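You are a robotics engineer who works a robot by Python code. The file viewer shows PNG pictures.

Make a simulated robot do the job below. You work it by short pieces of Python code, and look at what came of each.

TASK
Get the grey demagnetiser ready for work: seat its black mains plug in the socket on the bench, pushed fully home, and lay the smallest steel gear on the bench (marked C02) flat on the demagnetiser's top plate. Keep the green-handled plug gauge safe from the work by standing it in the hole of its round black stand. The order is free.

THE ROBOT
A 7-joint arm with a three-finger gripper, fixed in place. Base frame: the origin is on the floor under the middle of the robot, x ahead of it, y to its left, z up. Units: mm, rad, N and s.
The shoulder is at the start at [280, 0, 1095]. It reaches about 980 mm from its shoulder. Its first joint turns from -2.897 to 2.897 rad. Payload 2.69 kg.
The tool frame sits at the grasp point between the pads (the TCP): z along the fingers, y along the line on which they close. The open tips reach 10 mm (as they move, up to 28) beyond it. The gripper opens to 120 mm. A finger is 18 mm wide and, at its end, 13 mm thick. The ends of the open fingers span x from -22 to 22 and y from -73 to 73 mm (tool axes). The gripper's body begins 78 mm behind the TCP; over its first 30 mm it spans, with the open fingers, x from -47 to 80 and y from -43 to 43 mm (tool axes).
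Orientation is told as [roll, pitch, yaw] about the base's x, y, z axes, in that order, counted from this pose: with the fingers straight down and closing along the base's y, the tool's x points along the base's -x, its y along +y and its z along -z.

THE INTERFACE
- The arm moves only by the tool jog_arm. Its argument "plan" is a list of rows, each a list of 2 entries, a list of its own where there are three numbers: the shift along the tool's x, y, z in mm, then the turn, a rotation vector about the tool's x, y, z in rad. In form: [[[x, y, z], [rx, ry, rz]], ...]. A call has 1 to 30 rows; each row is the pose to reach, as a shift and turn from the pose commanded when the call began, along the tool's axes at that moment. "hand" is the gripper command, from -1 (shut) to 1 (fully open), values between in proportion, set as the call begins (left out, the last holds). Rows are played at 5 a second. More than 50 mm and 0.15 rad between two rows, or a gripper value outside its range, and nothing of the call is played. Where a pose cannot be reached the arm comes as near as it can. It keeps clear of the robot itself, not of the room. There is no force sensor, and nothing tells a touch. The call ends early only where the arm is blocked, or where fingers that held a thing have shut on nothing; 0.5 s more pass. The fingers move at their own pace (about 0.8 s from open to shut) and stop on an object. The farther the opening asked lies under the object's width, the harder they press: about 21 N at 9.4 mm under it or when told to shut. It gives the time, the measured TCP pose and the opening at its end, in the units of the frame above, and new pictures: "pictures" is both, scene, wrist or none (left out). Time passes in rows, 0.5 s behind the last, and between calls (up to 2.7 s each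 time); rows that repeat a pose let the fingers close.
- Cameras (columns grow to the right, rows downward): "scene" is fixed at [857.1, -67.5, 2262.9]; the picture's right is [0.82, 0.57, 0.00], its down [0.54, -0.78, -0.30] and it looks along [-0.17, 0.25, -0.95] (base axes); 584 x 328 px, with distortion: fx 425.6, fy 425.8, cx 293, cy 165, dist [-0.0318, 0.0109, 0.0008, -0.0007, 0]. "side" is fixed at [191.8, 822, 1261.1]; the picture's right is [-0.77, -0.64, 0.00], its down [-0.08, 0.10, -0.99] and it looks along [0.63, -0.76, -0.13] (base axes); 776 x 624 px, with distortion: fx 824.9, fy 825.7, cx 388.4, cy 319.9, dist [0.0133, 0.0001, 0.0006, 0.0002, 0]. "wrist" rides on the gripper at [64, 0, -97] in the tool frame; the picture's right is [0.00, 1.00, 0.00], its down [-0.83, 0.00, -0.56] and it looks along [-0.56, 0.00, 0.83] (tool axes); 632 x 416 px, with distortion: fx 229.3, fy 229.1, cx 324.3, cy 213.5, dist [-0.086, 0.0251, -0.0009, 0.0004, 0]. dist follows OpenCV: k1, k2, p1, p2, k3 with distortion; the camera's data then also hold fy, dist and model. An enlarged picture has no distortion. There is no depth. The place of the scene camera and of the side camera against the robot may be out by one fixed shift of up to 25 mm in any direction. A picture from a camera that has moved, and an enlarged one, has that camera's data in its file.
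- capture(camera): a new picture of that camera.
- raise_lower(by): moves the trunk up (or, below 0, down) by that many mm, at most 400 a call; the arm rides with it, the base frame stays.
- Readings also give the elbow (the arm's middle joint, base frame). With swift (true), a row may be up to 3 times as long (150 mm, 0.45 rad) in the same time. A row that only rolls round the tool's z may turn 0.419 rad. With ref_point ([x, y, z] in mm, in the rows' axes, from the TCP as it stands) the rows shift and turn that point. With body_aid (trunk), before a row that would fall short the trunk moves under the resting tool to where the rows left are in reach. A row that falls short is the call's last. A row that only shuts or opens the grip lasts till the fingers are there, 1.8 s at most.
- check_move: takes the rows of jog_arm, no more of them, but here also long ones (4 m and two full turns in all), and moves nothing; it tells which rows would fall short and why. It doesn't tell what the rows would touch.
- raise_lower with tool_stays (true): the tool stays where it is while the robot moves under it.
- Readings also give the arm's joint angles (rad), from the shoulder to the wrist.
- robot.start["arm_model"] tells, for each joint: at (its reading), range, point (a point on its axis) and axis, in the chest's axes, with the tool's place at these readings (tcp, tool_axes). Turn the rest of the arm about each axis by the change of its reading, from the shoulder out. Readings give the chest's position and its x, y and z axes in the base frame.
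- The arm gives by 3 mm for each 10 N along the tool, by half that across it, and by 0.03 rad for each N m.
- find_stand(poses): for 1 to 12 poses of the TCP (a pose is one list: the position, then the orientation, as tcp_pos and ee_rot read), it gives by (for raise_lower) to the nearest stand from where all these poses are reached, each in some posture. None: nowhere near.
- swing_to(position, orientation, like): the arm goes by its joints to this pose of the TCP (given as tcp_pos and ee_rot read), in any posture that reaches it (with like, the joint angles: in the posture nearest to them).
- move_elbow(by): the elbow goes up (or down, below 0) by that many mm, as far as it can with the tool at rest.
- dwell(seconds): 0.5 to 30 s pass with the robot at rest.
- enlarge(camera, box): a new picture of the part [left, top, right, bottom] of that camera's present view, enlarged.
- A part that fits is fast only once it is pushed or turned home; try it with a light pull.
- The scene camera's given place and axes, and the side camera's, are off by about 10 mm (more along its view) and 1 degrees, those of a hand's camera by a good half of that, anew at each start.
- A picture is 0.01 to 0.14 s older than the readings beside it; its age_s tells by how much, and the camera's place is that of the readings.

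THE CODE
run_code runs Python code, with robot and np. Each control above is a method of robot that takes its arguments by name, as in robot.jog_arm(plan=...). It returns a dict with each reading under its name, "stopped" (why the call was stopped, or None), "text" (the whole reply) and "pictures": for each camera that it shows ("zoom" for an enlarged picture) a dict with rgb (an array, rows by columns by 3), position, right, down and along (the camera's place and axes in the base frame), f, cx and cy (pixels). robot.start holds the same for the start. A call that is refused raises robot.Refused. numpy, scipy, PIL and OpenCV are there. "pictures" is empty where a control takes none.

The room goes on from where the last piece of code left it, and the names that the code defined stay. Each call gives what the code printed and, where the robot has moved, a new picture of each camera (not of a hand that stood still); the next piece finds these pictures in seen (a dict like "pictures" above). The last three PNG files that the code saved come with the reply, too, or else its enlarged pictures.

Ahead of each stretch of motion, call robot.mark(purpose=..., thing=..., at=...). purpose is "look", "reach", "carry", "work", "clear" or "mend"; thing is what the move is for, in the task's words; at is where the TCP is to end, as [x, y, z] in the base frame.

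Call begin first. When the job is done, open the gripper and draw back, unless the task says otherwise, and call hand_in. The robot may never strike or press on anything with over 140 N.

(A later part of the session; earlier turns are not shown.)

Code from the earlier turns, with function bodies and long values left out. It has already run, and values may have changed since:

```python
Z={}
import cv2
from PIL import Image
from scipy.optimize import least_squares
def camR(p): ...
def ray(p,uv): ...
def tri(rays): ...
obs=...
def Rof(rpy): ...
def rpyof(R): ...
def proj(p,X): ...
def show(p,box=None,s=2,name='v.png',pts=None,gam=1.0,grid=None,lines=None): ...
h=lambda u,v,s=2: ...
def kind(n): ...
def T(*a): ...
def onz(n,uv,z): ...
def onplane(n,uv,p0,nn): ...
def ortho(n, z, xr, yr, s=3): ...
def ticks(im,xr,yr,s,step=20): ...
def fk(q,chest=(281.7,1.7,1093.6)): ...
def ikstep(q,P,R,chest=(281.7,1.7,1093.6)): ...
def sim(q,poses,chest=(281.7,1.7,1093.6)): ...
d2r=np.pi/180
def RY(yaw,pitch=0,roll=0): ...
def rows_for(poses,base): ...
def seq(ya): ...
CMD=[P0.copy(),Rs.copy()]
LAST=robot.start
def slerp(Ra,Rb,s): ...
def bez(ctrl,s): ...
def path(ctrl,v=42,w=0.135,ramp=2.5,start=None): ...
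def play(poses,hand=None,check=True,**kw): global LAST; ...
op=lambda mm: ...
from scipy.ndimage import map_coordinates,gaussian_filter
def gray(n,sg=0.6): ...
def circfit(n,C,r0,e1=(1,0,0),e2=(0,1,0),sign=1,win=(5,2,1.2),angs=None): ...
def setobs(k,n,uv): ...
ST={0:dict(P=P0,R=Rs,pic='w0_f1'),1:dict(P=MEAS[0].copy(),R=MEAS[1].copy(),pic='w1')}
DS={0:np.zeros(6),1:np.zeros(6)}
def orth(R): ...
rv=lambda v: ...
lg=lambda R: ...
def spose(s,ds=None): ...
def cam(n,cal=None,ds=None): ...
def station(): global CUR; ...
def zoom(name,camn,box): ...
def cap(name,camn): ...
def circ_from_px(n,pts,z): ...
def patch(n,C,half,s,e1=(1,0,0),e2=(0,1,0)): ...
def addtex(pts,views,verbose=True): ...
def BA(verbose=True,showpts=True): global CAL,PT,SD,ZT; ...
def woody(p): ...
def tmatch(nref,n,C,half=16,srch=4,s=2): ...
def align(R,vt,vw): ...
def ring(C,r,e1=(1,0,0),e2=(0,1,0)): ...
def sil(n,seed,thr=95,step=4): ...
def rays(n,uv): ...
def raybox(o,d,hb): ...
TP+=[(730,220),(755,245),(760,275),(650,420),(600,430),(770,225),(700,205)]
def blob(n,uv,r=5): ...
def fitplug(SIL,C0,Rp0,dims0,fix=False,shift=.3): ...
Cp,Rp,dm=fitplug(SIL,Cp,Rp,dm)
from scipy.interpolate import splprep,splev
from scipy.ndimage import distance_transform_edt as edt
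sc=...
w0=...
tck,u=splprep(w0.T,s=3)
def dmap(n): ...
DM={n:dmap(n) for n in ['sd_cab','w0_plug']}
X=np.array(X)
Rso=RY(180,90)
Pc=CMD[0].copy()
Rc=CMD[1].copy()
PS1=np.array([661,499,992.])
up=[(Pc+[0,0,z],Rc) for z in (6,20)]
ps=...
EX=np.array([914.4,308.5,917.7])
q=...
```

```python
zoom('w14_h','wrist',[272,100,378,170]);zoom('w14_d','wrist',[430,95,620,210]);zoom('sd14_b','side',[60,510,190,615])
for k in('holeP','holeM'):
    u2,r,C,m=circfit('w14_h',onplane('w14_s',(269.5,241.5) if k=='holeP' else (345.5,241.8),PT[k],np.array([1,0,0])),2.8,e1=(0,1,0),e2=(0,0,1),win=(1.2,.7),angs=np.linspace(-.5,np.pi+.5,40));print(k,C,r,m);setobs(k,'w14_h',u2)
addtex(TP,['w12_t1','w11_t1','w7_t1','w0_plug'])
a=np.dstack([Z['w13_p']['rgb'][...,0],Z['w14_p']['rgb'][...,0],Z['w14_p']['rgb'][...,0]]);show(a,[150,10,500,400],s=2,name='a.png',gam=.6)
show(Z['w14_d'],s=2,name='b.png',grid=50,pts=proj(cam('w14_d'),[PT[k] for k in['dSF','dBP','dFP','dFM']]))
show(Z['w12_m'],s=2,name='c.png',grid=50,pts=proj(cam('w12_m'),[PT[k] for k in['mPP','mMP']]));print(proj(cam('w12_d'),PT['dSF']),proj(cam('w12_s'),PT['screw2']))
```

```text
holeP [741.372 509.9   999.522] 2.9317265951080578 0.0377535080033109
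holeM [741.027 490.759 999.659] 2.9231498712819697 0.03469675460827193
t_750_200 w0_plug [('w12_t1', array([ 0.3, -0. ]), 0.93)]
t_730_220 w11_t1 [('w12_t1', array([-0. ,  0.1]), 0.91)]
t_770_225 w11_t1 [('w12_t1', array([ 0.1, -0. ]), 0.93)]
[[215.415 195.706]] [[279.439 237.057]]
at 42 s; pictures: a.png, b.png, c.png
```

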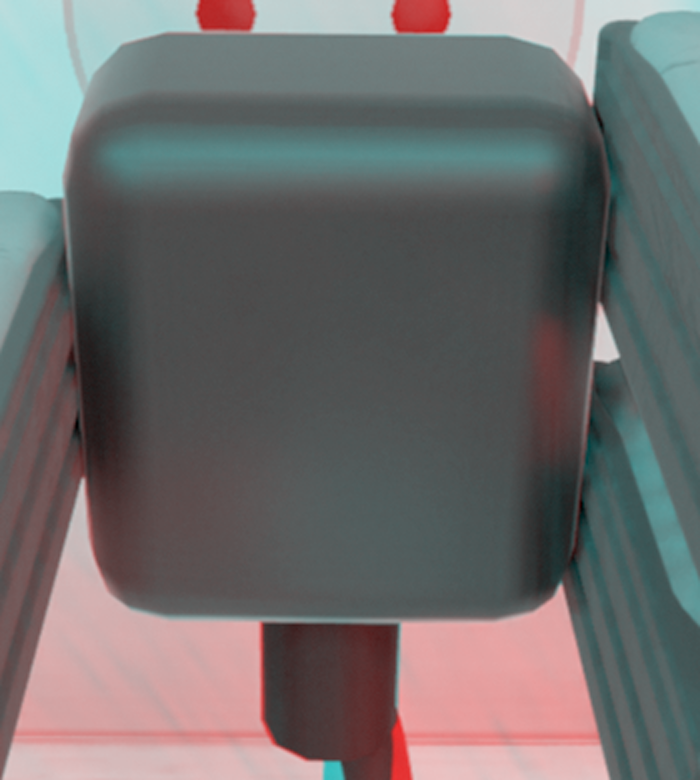

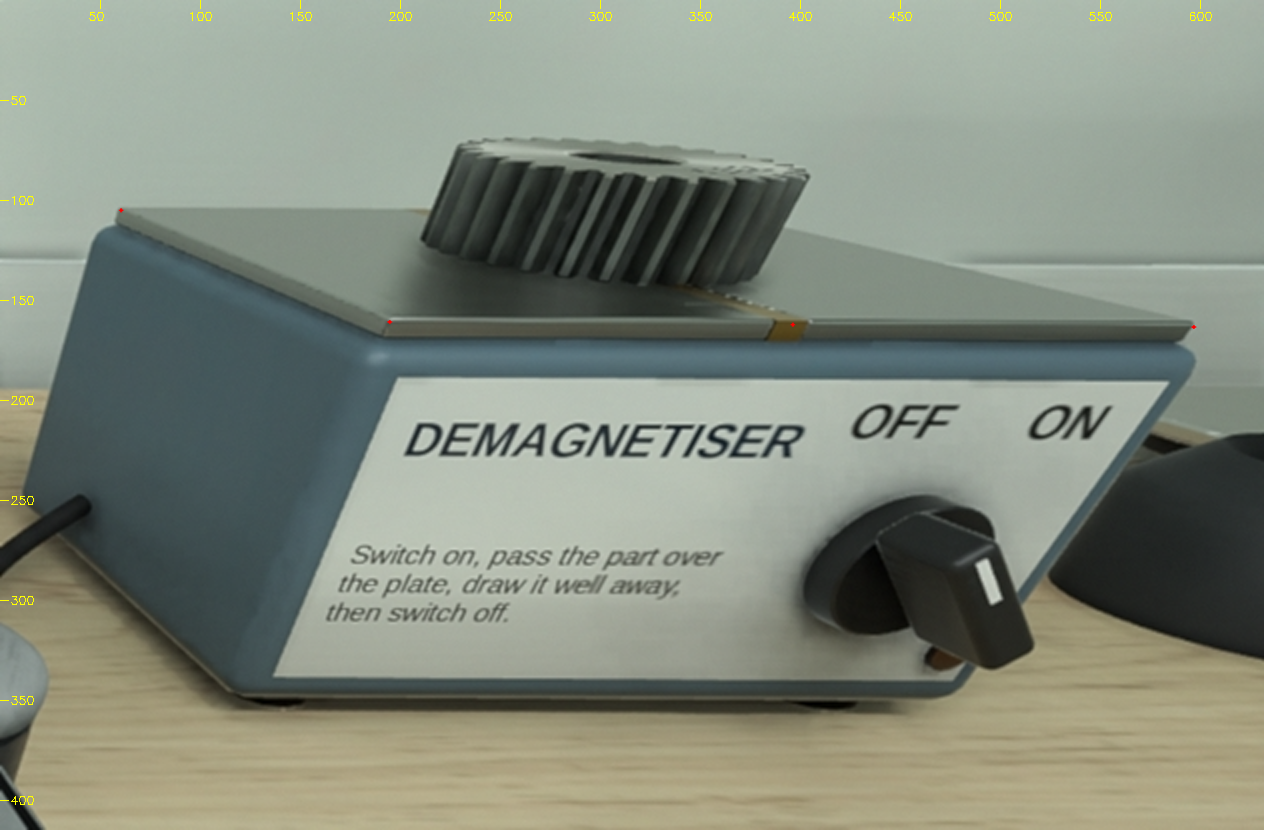

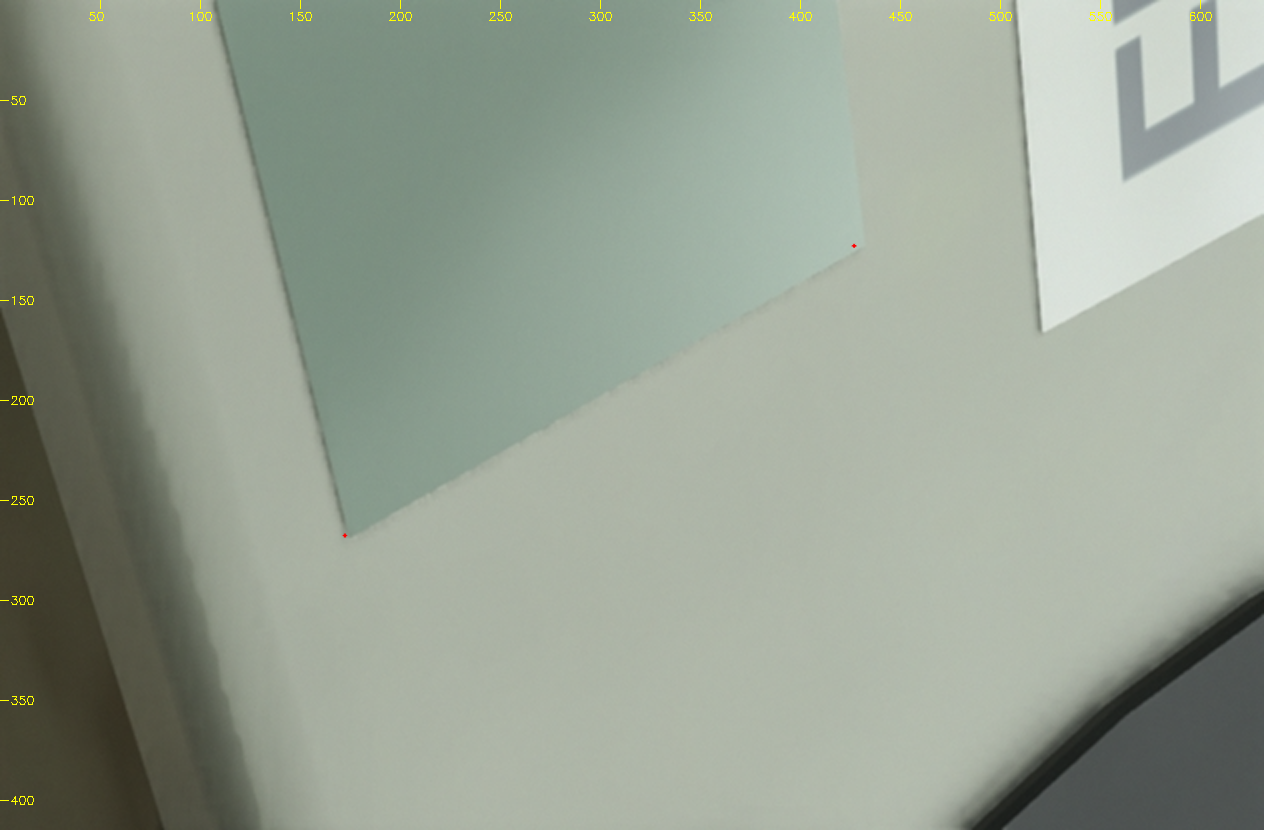

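```python
setobs('dBP','w14_d',h(121,209));setobs('dFP','w14_d',h(388,319));setobs('dSF','w14_d',h(792,321));setobs('dFM','w14_d',h(1191,323))
setobs('mPP','w12_m',h(349,537));setobs('mMP','w12_m',h(864,247));setobs('screw2','w12_s',blob('w12_s',(279,237),8))
BA(showpts=False);print(PT['holeP'],PT['holeM'])
def edges(n,C,R,dm,thr=25,tol=1.3):
    # silhouette points near the model outline
    hb=dm[:3]/2-dm[3];rng=np.random.default_rng(0);D=rng.normal(size=(6000,3));D/=np.linalg.norm(D,axis=1)[:,None]
    p=cam(n);uv=proj(p,C+(np.sign(D)*hb+D*dm[3])@R.T);H=cv2.convexHull(uv.astype(np.float32))[:,0].astype(float);H=np.vstack([H,H[:1]])
    s=np.r_[0,np.cumsum(np.linalg.norm(np.diff(H,axis=0),axis=1))];f=lambda t:np.array([np.interp(t%s[-1],s,H[:,0]),np.interp(t%s[-1],s,H[:,1])])
    sc=p['f']/((C-p['position'])@p['along']);g=gaussian_filter(Z[n]['rgb'][...,1].astype(float),.6);out=[];c0=H.mean(0)
    for t in np.linspace(0,s[-1],160,endpoint=False):
        q=f(t);tg=f(t+2)-f(t-2);nn=np.array([tg[1],-tg[0]]);nn/=np.linalg.norm(nn);nn*=np.sign(nn@(q-c0))
        tt=np.linspace(-1,1,81)*max(tol*sc,3.5);v=map_coordinates(g,(q+tt[:,None]*nn)[:,::-1].T,order=1);dv=gaussian_filter(np.gradient(v),2);i=dv.argmax()
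        a,b=np.interp([tt[i]-2.5,tt[i]+2.5],tt,v)
        if b-a>thr and a<85 and 4<i<76:out.append(q+tt[i]*nn)
    return np.array(out)
S0={n:edges(n,Cp,Rp,dm) for n in ['sd10_plug','w6_plug','w0_plug','sc10_plug','w11_p','w12_p']}
Cp,Rp,dm=fitplug(S0,Cp,Rp,dm,shift=.2)
P,R=spose(12);print('before closing, plug in tool',R.T@(Cp-P),lg(R.T@Rp)/d2r)
P,R=spose(14);C1=P+R@[0,0,23.3]
S1={n:edges(n,C1,R,dm) for n in ['w14_p','sd14_b','sc14']}
C1,R1,_=fitplug(S1,C1,R,dm,fix=True,shift=.2)
print('plug in tool',R.T@(C1-P),lg(R.T@R1)/d2r,'plug vs socket axes (world)',lg(R1@Rso.T)/d2r,'tool',P,lg(R@Rso.T)/d2r)
def pins(C,R): return [np.array([C+R@[0,y,12],C+R@[0,y,30.6]]) for y in(-9.5,9.5)]
print(pins(C1,R1))
show(Z['sd14_b'],[120,150,720,600],s=2,name='a.png',gam=.8,pts=S1['sd14_b'],lines=[proj(cam('sd14_b'),l) for l in pins(C1,R1)])
show(Z['sc14'],[200,50,420,200],s=5,name='b.png',gam=.8,pts=S1['sc14'],lines=[proj(cam('sc14'),l) for l in pins(C1,R1)])
show(Z['w14_p'],[150,0,500,400],s=2,name='c.png',gam=.6,pts=S1['w14_p']);
```

```text
dSB sd_dem [-0.67 -2.67]
dFM sc_dem [ 2.781 -3.137]
dSB sc_dem [0.367 2.578]
sd_grip0 (9, -60, 10) [-1.108 -0.888]
sc_grip0 (-9, -60, 10) [0.287 1.679]
sc_grip0 (-22, 60, 10) [-0.397  1.469]
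sd6_grip (9, -20.1, 28) [-0.857  0.202]
[[ -1.086   3.51    4.78    0.006  -0.001  -0.002]
 [-13.823  10.248 -11.668   0.01   -0.      0.   ]
 [  5.653   1.764 -11.832  -0.006   0.004   0.005]] 89.26981804432702 695 276
[[0.262 0.246 0.329 0.001 0.001 0.001]
 [0.991 0.885 0.789 0.001 0.001 0.001]
 [3.589 2.598 1.584 0.002 0.002 0.001]]
DS {0: array([-0.289, -0.7  , -0.087,  0.   , -0.001, -0.001]), 1: array([ 0.288,  0.463, -0.672,  0.   , -0.   ,  0.001]), 2: array([0.085, 1.349, 0.494, 0.   , 0.   , 0.001]), 3: array([-0.125, -0.121,  0.054,  0.   , -0.   ,  0.001]), 4: array([ 0.372,  0.617, -0.734, -0.001, -0.   ,  0.   ]), 5: array([ 0.062,  0.252, -0.248, -0.   , -0.   ,  0.001]), 6: array([ 0.175, -0.787,  0.16 , -0.   ,  0.   ,  0.001]), 7: array([ 0.698, -0.062, -0.303,  0.   ,  0.   ,  0.001]), 8: array([ 0.11 , -0.211,  0.113,  0.   ,  0.001,  0.001]), 9: array([-0.262,  0.598, -0.501, -0.001,  0.   , -0.   ]), 10: array([ 0.072,  0.253, -0.204, -0.001,  0.   , -0.   ]), 11: array([-0.371, -0.089,  0.365, -0.002,  0.001,  0.001]), 12: array([ 0.134, -0.043, -0.395,  0.001, -0.001,  0.001]), 13: array([ 0.236,  0.322, -0.244, -0.001,  0.   ,  0.001]), 14: array([-0.024,  0.179, -0.186,  0.   , -0.   , -0.001])}
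FG {0: array([-0.535,  0.591, -0.504]), 1: array([-0.841,  0.606,  0.566]), 6: array([-0.32 ,  0.186, -0.12 ]), 7: array([-0.268,  0.21 , -0.011])}
table 899.9095281691341
[741.411 509.946 999.358] [741.536 490.809 999.32 ]
C [707.873 270.53  930.595] rpy [-0.093 -1.865 62.918] dims [39.835 35.67  23.989  6.334] shifts [-0.065 -0.125  0.044 -0.03   0.071  0.042 -0.014  0.084  0.083  0.023  0.081  0.019  0.055 -0.074 -0.043  0.031 -0.037 -0.145] med 0.046830365119146906
before closing, plug in tool [ 0.412  0.238 23.108] [ 0.061 -0.089  0.157]
C [683.79  499.53  993.041] rpy [-33.63   88.801 146.791] dims [39.836 35.67  23.989  6.333] shifts [ 0.18   0.066 -0.055 -0.217 -0.283 -0.042  0.037  0.216  0.097] med 0.06667874169872547
plug in tool [ 0.576 -0.345 23.717] [ 0.168 -1.124  0.763] plug vs socket axes (world) [0.66  1.    0.422] tool [660.076 499.079 992.414] [-0.101 -0.126  0.254]
[array([[695.719, 509.118, 992.942],
       [714.315, 509.257, 992.618]]), array([[695.857, 490.12 , 992.722],
       [714.453, 490.259, 992.398]])]
at 42 s; pictures: a.png, b.png, c.png
```

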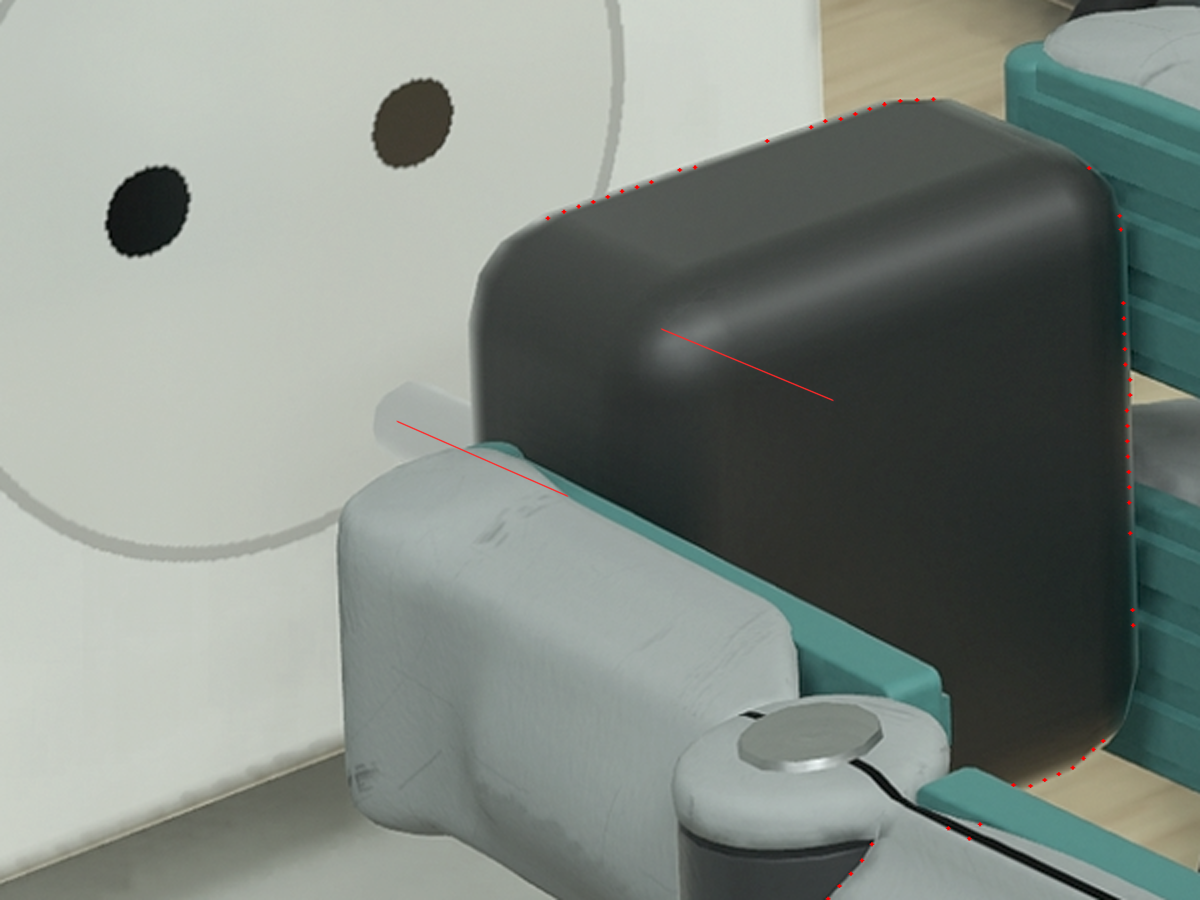

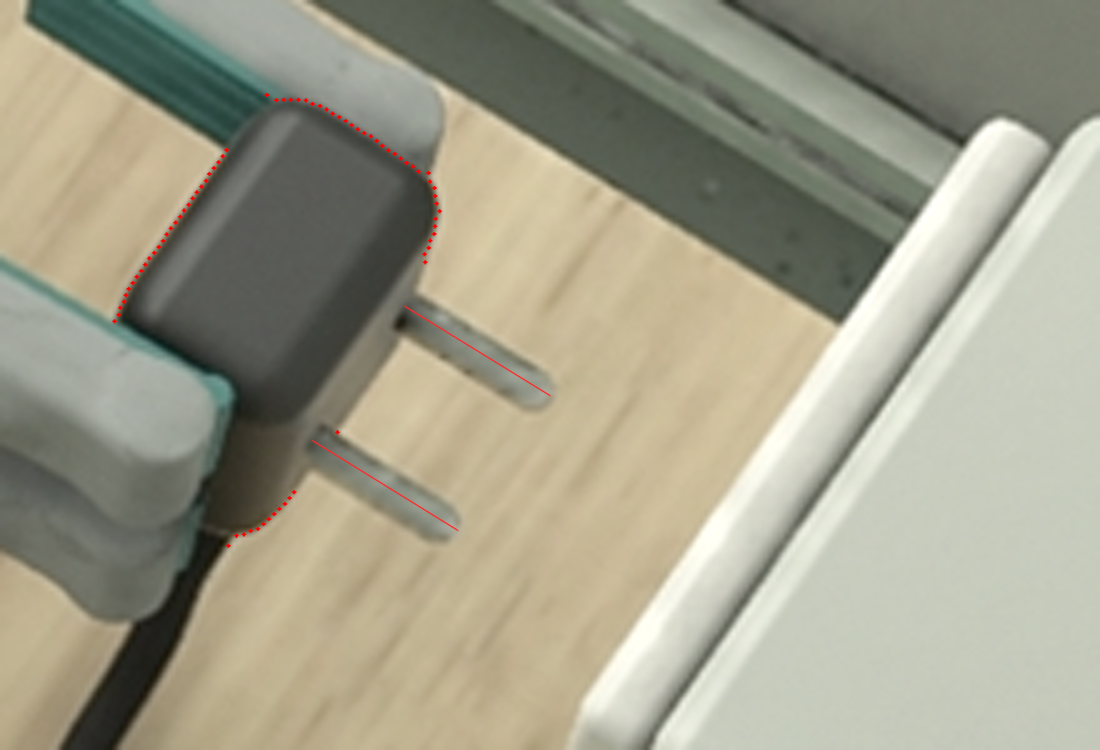

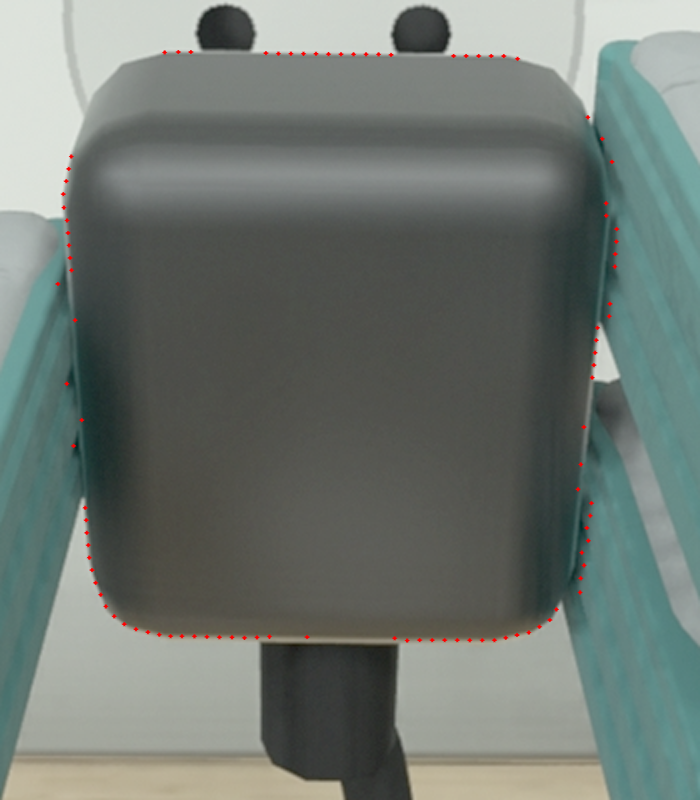

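```python
CMD[:]=list(spose(14));tipT=np.array([0.55,-0.05,53.9]);HM=(PT['holeP']+PT['holeM'])/2
PS2=HM-[4,0,0]-Rso@tipT;Pc,Rc=CMD[0].copy(),CMD[1].copy();dl=PS2-Pc;print(PS2,dl)
play([(Pc+dl*[s,a,a],slerp(Rc,Rso,a)) for s,a in [(.18,.35),(.52,.8),(.83,1),(1,1)]])
station();zoom('w15_p','wrist',[258,140,394,245]);zoom('w15_s','wrist',[235,70,420,200]);zoom('w15_d','wrist',[440,95,632,215]);zoom('sd15_b','side',[60,510,190,615]);zoom('sc15','scene',[312,95,392,150])
def ringfit(n,C,angs,r=23):
    g=gray(n,1.0);p=cam(n);C=np.array(C,float)
    for w in (2.5,1):
        rr=np.linspace(r-w,r+w,101);Q=[]
        for a in angs:
            d=np.array([0,np.cos(a),np.sin(a)]);v=map_coordinates(g,proj(p,C+rr[:,None]*d)[:,::-1].T,order=3)
            if v.min()>110:Q.append(rr[v.argmin()]*d[1:])
        Q=np.array(Q);s=least_squares(lambda x:np.linalg.norm(Q-x[:2],axis=1)-x[2],[0,0,r],loss='cauchy',f_scale=.1);C=C+[0,*s.x[:2]];r=s.x[2];Qw=Q+C[1:]-s.x[:2]
    return C,r,Qw
for n in ['sd_sock2','w14_s','w15_s']:
    C,r,Qw=ringfit(n,HM,np.linspace(0,np.pi,60) if n[0]=='w' else np.linspace(0,6.28,90));print(n,C,r,len(Qw),'top',C[2]+r)
P,R=spose(15);C1=P+R@[.55,-.05,23.3]
show(Z['sd15_b'],[120,100,620,450],s=2,name='a.png',gam=.8,lines=[proj(cam('sd15_b'),l) for l in pins(C1,R)])
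show(Z['sc15'],[230,50,450,200],s=5,name='b.png',gam=.8,lines=[proj(cam('sc15'),l) for l in pins(C1,R)],pts=proj(cam('sc15'),[PT['holeP'],PT['holeM']]))
show(Z['w15_s'],s=1,name='c.png');print(pins(C1,R))
```

```text
[683.573 500.327 998.789] [23.498  1.249  6.375]
4 rows; stopped None t 43.2 tcp [685.0, 499.7, 998.4] [1.261, 1.565, -1.886] open 36.2 
 q [-1.566, 0.997, -0.443, 1.745, -1.649, 1.136, -0.386] elbow [295.8, 349.2, 1276.6] chest [281.9, 1.4, 1093.6] 
 meas-cmd [ 1.427 -0.627 -0.389] [-0.006  0.002 -0.005]
sd_sock2 [741.473 500.415 999.388] 24.83990609439146 90 top 1024.2279443798388
w14_s [741.473 500.404 999.423] 25.018471180804518 60 top 1024.4419222479862
w15_s [ 741.473  499.647 1000.308] 24.74029680775857 51 top 1025.048699273486
[array([[720.352, 509.062, 998.835],
       [738.952, 508.961, 998.802]]), array([[720.249, 490.062, 998.94 ],
       [738.849, 489.962, 998.907]])]
at 43 s; pictures: scene, wrist, side, a.png, b.png, c.png
```

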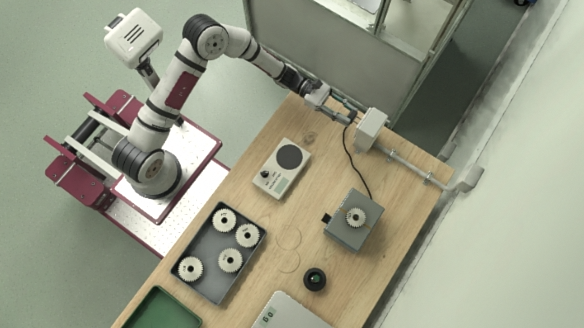

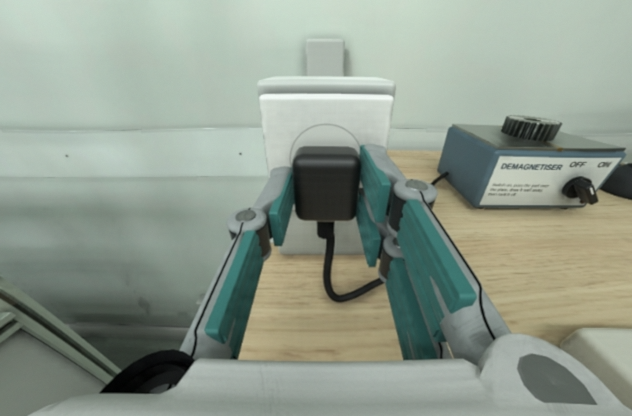

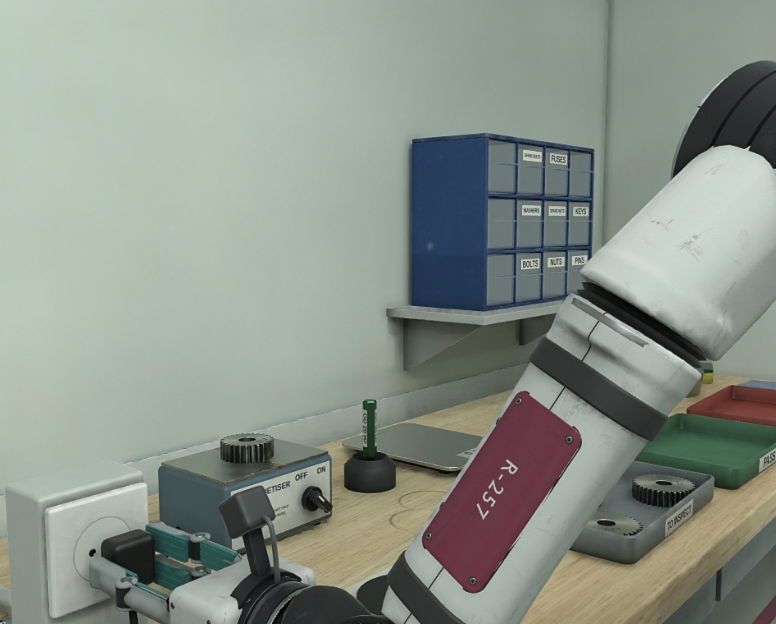

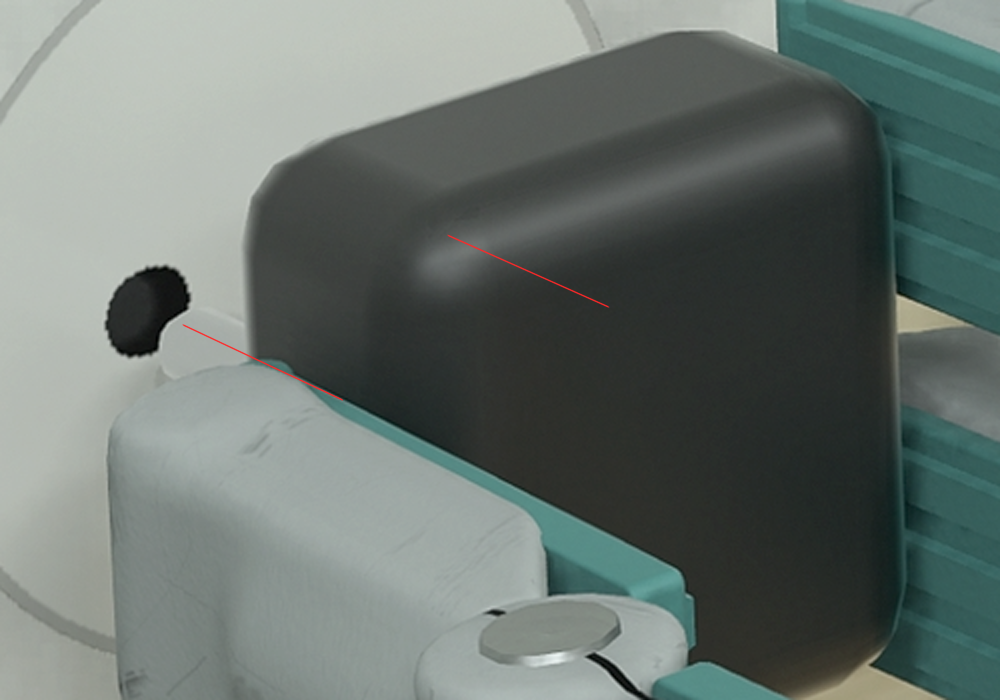

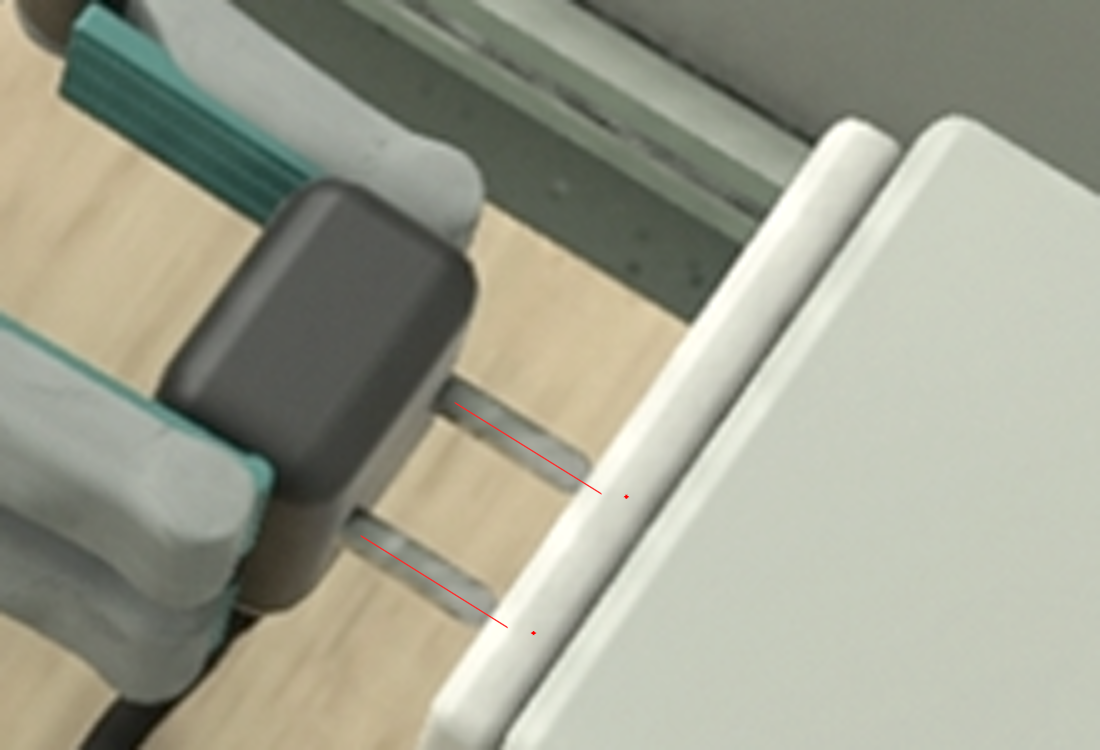

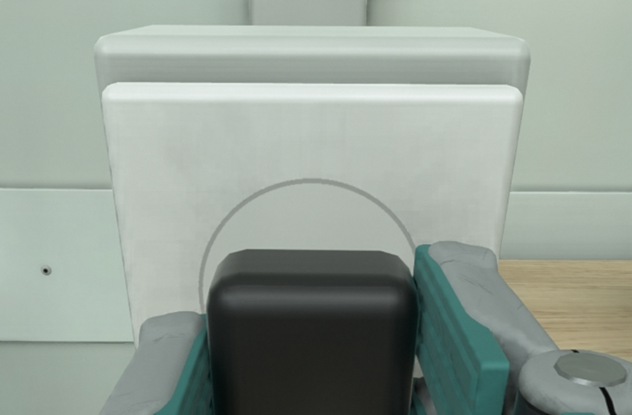

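```python
def track(n0,n1,box,guess,srch=25):
    a=gray(n0)[box[1]:box[3],box[0]:box[2]].astype(np.float32);x0=max(0,int(box[0]+guess[0]-srch));y0=max(0,int(box[1]+guess[1]-srch))
    b=gray(n1)[y0:y0+a.shape[0]+2*srch,x0:x0+a.shape[1]+2*srch].astype(np.float32)
    m=cv2.matchTemplate(b,a,cv2.TM_CCOEFF_NORMED);i,j=np.unravel_index(m.argmax(),m.shape)
    sp=lambda l,c,r:.5*(l-r)/(l-2*c+r)
    return np.array([x0+j+sp(*m[i,j-1:j+2])-box[0],y0+i+sp(*m[i-1:i+2,j])-box[1]]),m[i,j]
P14,R14=spose(14);X14=P14+R14@[12,-18,28]
def disp(nsd,nsc,guess):
    ob=[]
    for n0,n1,box in [('sd14_b',nsd,[305,375,470,520]),('sc14',nsc,[228,78,282,140])]:
        u0=proj(cam(n0),X14)[0];d,c=track(n0,n1,box,proj(cam(n1),X14+guess)[0]-u0);ob.append((n1,u0+d));print(n1,d,c)
    X,e=tri([ray(cam(n),u) for n,u in ob]);print('moved',X-X14,e);return X-X14
d=disp('sd15_b','sc15',dl)
print('tip now',P14+R14@tipT+d,'holes',HM)
# wrist: hand pose from the ring and the demagnetiser's corners
show(Z['w15_d'],s=2,name='b.png',grid=50,pts=proj(cam('w15_d'),[PT[k] for k in['dSF','dBP','dFP','dFM']]))
DS[15][:3]=P14+d-ST[15]['P'];DS[15][3:]=lg(Rso@ST[15]['R'].T)*.5
C,r,Qw=ringfit('w15_s',HM,np.linspace(0,np.pi,60));P,R=spose(15);print('ring',C,r,'top-25',C[2]+r-25.05,'tip',P+R@tipT)
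```

```text
sd15_b [-119.061  -93.952] 0.9959287
sc15 [37.461 16.015] 0.9850072
moved [22.72   1.12   6.027] [0.5563026647274619, 0.5563026647276554]
tip now [736.694 500.488 999.109] holes [741.473 500.377 999.339]
ring [741.473 500.27  999.56 ] 25.10653960477391 top-25 999.6166287573462 tip [736.697 500.104 998.943]
at 43 s; pictures: b.png
```

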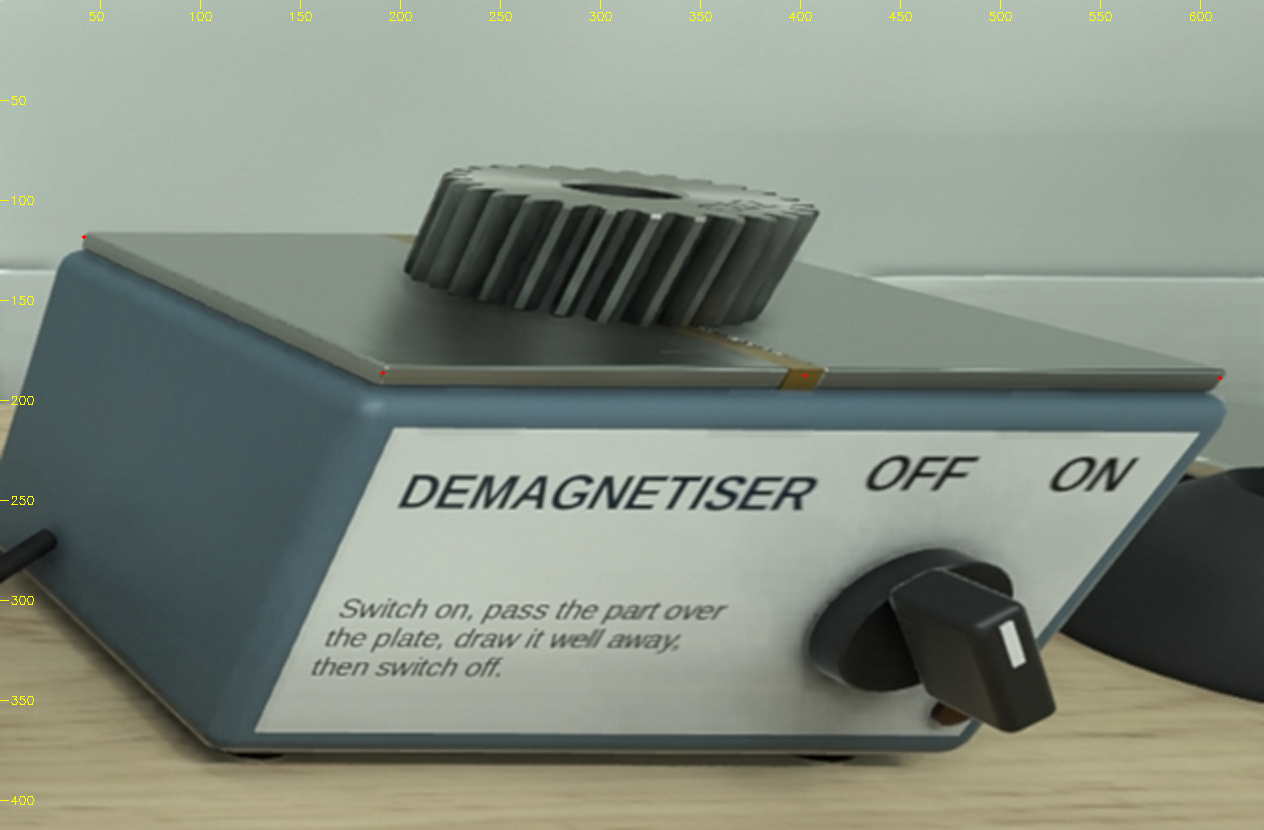

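```python
def avg(name,camn,box,k=6):
    ims=[zoom(name,camn,box)['rgb'].astype(float) for _ in range(k)];Z[name]['rgb']=np.mean(ims,0).round().astype(np.uint8)
avg('sd15_c','side',[60,510,190,615])
def stretch(im,lo,hi): return (np.clip((im.astype(float)-lo)/(hi-lo),0,1)*255).astype(np.uint8)
hp=PT['holeP']
L=[proj(cam('sd15_c'),[hp+[0,0,0],hp+[-20,0,0]])]+[proj(cam('sd15_c'),ring(hp+[-x,0,0],2.4,(0,1,0),(0,0,1))) for x in (5.5,)]
a=show(stretch(Z['sd15_c']['rgb'],110,200),[160,215,280,315],s=5,name='a.png',grid=20,lines=L)
a2=show(stretch(Z['sd15_c']['rgb'],110,200),[160,215,280,315],s=5,name='a.png',grid=20)
t14=P14+R14@(tipT+[0,-9.5,0])
b=show(stretch(Z['sd14_b']['rgb'],110,200),[270,305,390,405],s=5,name='a.png',grid=20,lines=[proj(cam('sd14_b'),ring(t14+[-1,0,0],2.4,(0,1,0),(0,0,1)))])
b2=show(stretch(Z['sd14_b']['rgb'],110,200),[270,305,390,405],s=5,name='a.png',grid=20)
Image.fromarray(np.vstack([np.hstack([a,a2]),np.hstack([b,b2])])).save('a.png')
a=np.dstack([Z['w14_p']['rgb'][...,0],Z['w15_p']['rgb'][...,0],Z['w15_p']['rgb'][...,0]]);show(a,[150,10,500,400],s=2,name='b.png',gam=.6)
for v in np.eye(3):print(proj(cam('sd15_c'),hp+v)-proj(cam('sd15_c'),hp))
print(proj(cam('sd15_c'),hp))
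```

```text
[[-4.214 -1.968]]
[[-7.129  2.372]]
[[-0.327 -7.493]]
[[193.474 255.28 ]]
at 43 s; pictures: a.png, b.png
```

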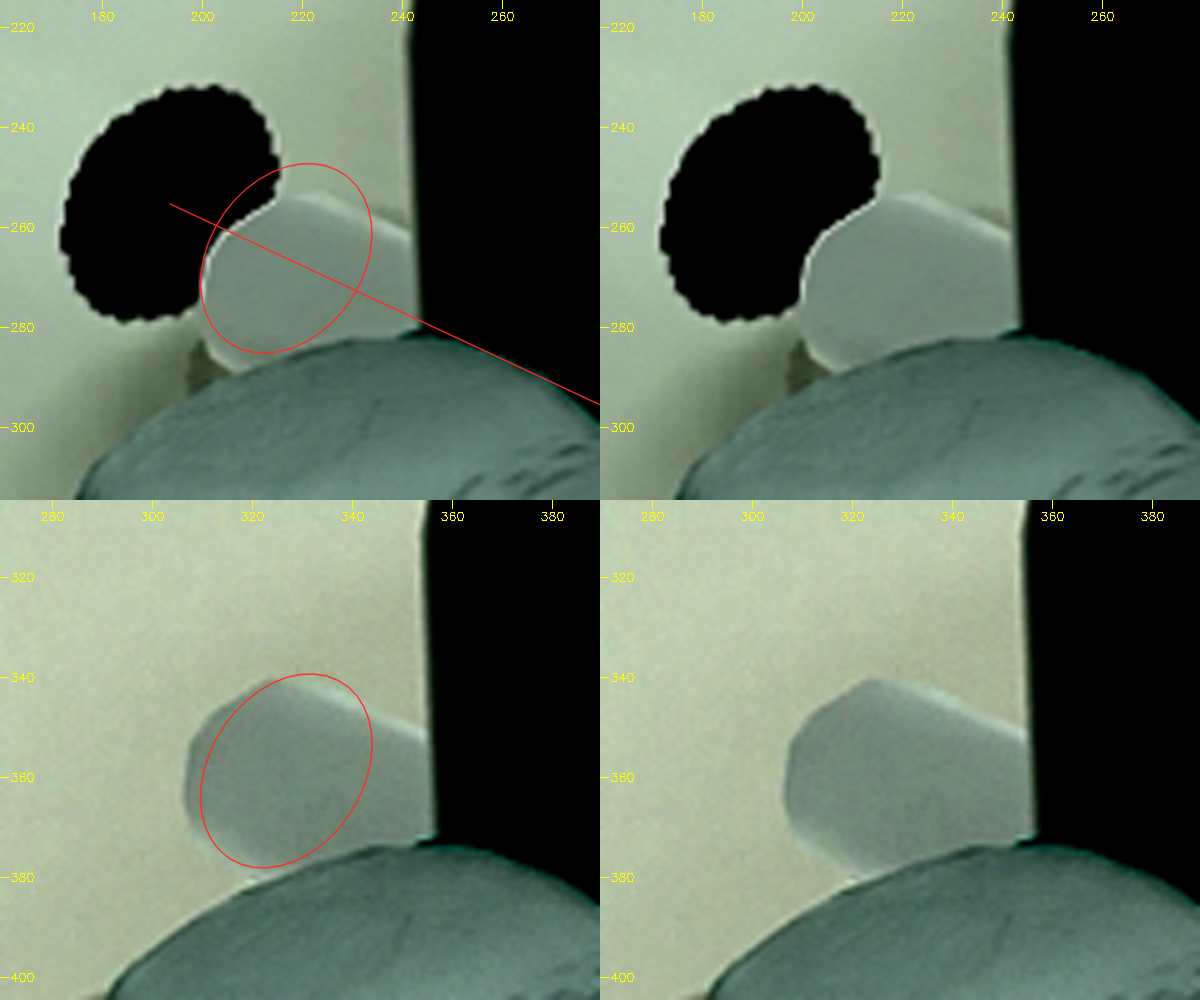

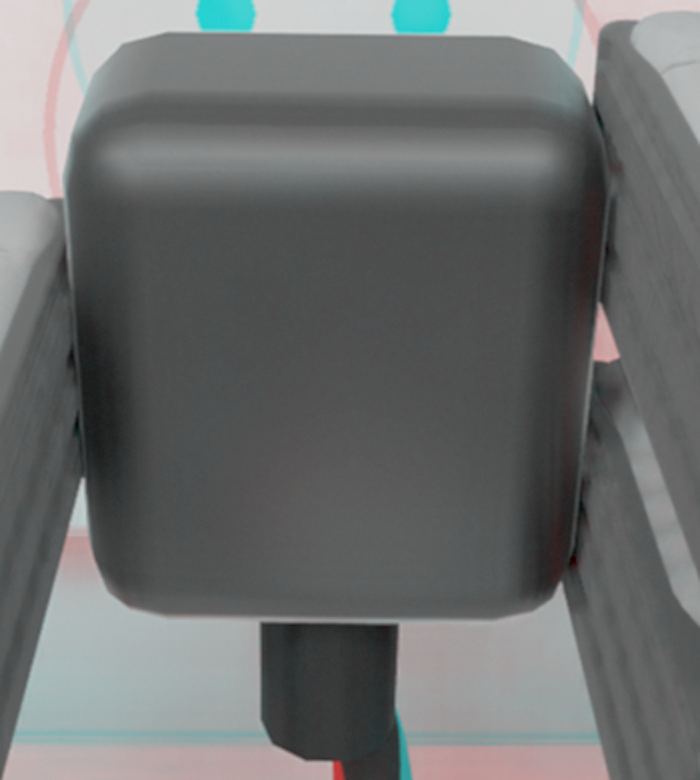

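```python
PI=CMD[0].copy()+[0,0,0.8]
robot.mark(purpose='work',thing='black mains plug',at=(PI+[23.4,0,0]).tolist())
play([(PI+[x,0,0],Rso) for x in (1.5,4,7,10.5,14)])
station();zoom('w16_p','wrist',[258,140,394,245]);zoom('sd16_b','side',[60,510,190,615]);zoom('sc16','scene',[312,95,392,150])
d=disp('sd16_b','sc16',dl+[12,0,.8]);print('front face at',(P14+R14@[.55,0,35.3]+d))
```

```text
5 rows; stopped None t 44.6 tcp [695.8, 500.8, 1000.1] [1.626, 1.567, -1.518] open 36.2 
 q [-1.548, 1.002, -0.449, 1.731, -1.665, 1.122, -0.386] elbow [304.9, 346.9, 1277.0] chest [281.5, 1.3, 1093.7] 
 meas-cmd [-1.773  0.473  0.511] [-0.004 -0.    -0.002]
sd16_b [-172.808 -124.103] 0.9947671
sc16 [56.887 25.79 ] 0.9826553
moved [34.355  1.558  7.036] [0.40398863851518274, 0.4039886385151858]
front face at [ 729.729  500.794 1000.077]
at 45 s; pictures: scene, wrist, side, 191_zoom.png, 192_zoom.png, 193_zoom.png
```

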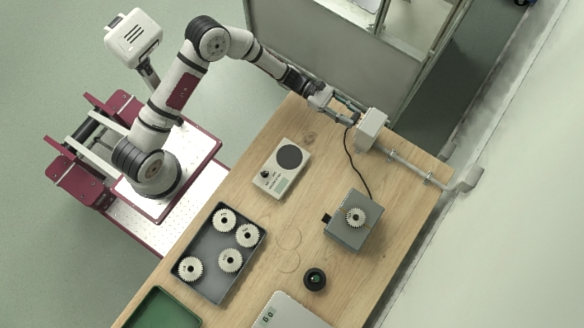

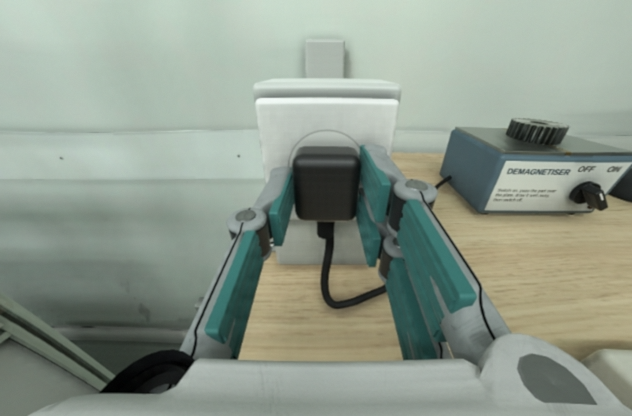

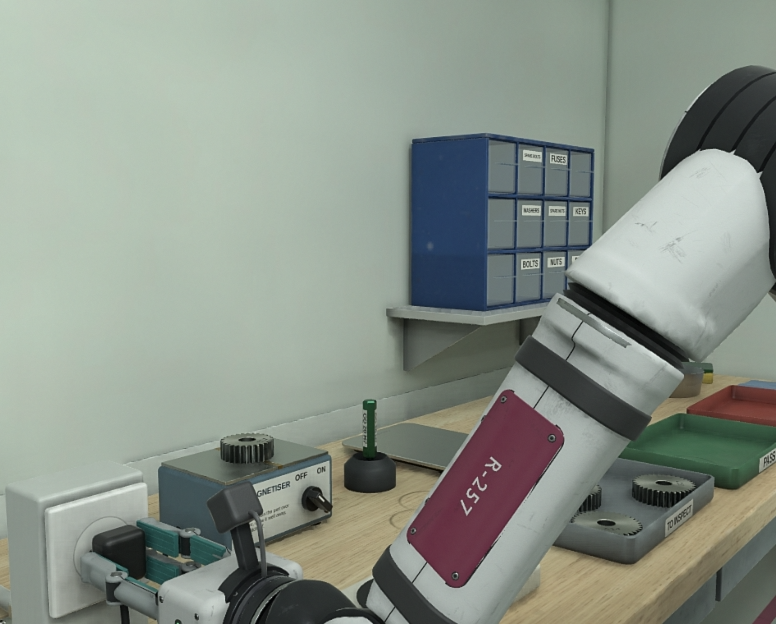

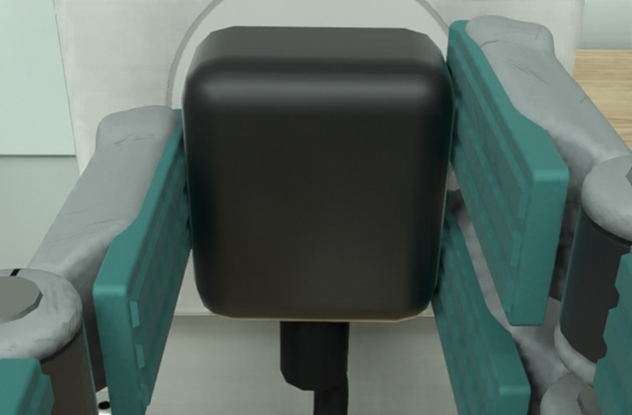

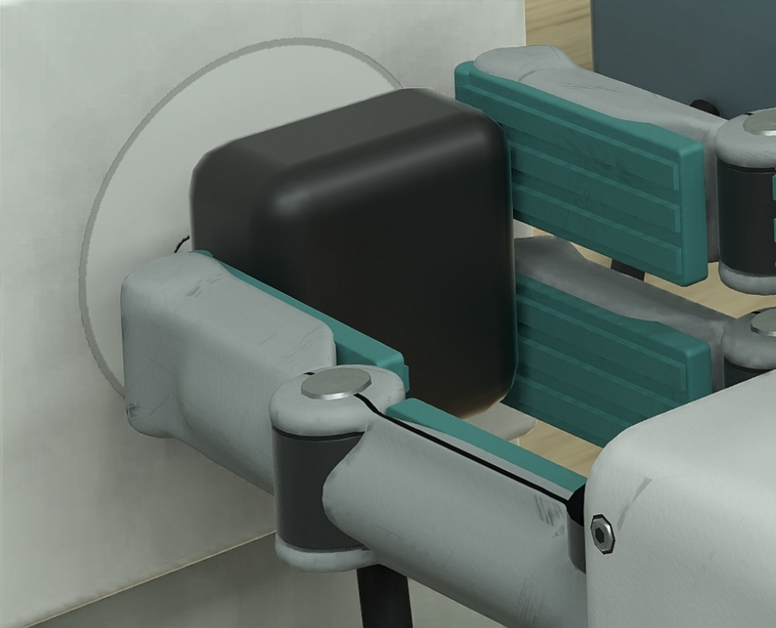

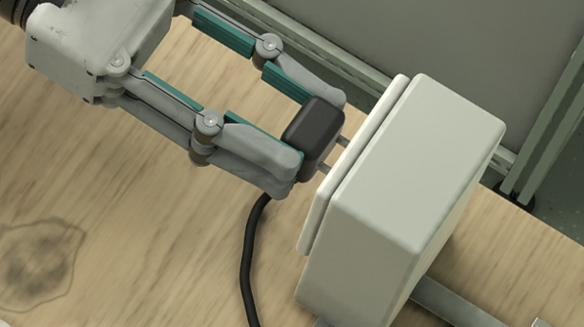

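```python
play([(PI+[x,0,0],Rso) for x in (17,21,25,28.5,31,32)])
def look(i,g):
    station();zoom('w%d_p'%i,'wrist',[258,140,394,245]);zoom('sd%d_b'%i,'side',[60,510,190,615]);zoom('sc%d'%i,'scene',[312,95,392,150])
    d=disp('sd%d_b'%i,'sc%d'%i,dl+[g,0,.8]);print('front face at',(P14+R14@[.55,0,35.3]+d))
    print('plug in grip',track('w16_p','w%d_p'%i,[230,290,400,395],(0,0),18))
look(17,22)
```

```text
6 rows; stopped None t 46.2 tcp [707.0, 499.2, 998.7] [-0.416, 1.569, 2.723] open 36.2 
 q [-1.529, 1.009, -0.454, 1.717, -1.682, 1.105, -0.38] elbow [312.0, 347.1, 1272.7] chest [280.4, 0.4, 1092.8] 
 meas-cmd [-8.573 -1.127 -0.889] [ 0.001  0.002 -0.003]
sd17_b [-218.72  -147.119] 0.9919767
sc17 [65.245 31.694] 0.7035828
moved [40.841  2.11   8.181] [2.030982869183819, 2.030982869183781]
front face at [ 736.215  501.346 1001.222]
plug in grip (array([1.161, 1.855]), np.float32(0.96794313))
at 46 s; pictures: scene, wrist, side, 198_zoom.png, 199_zoom.png, 200_zoom.png
```

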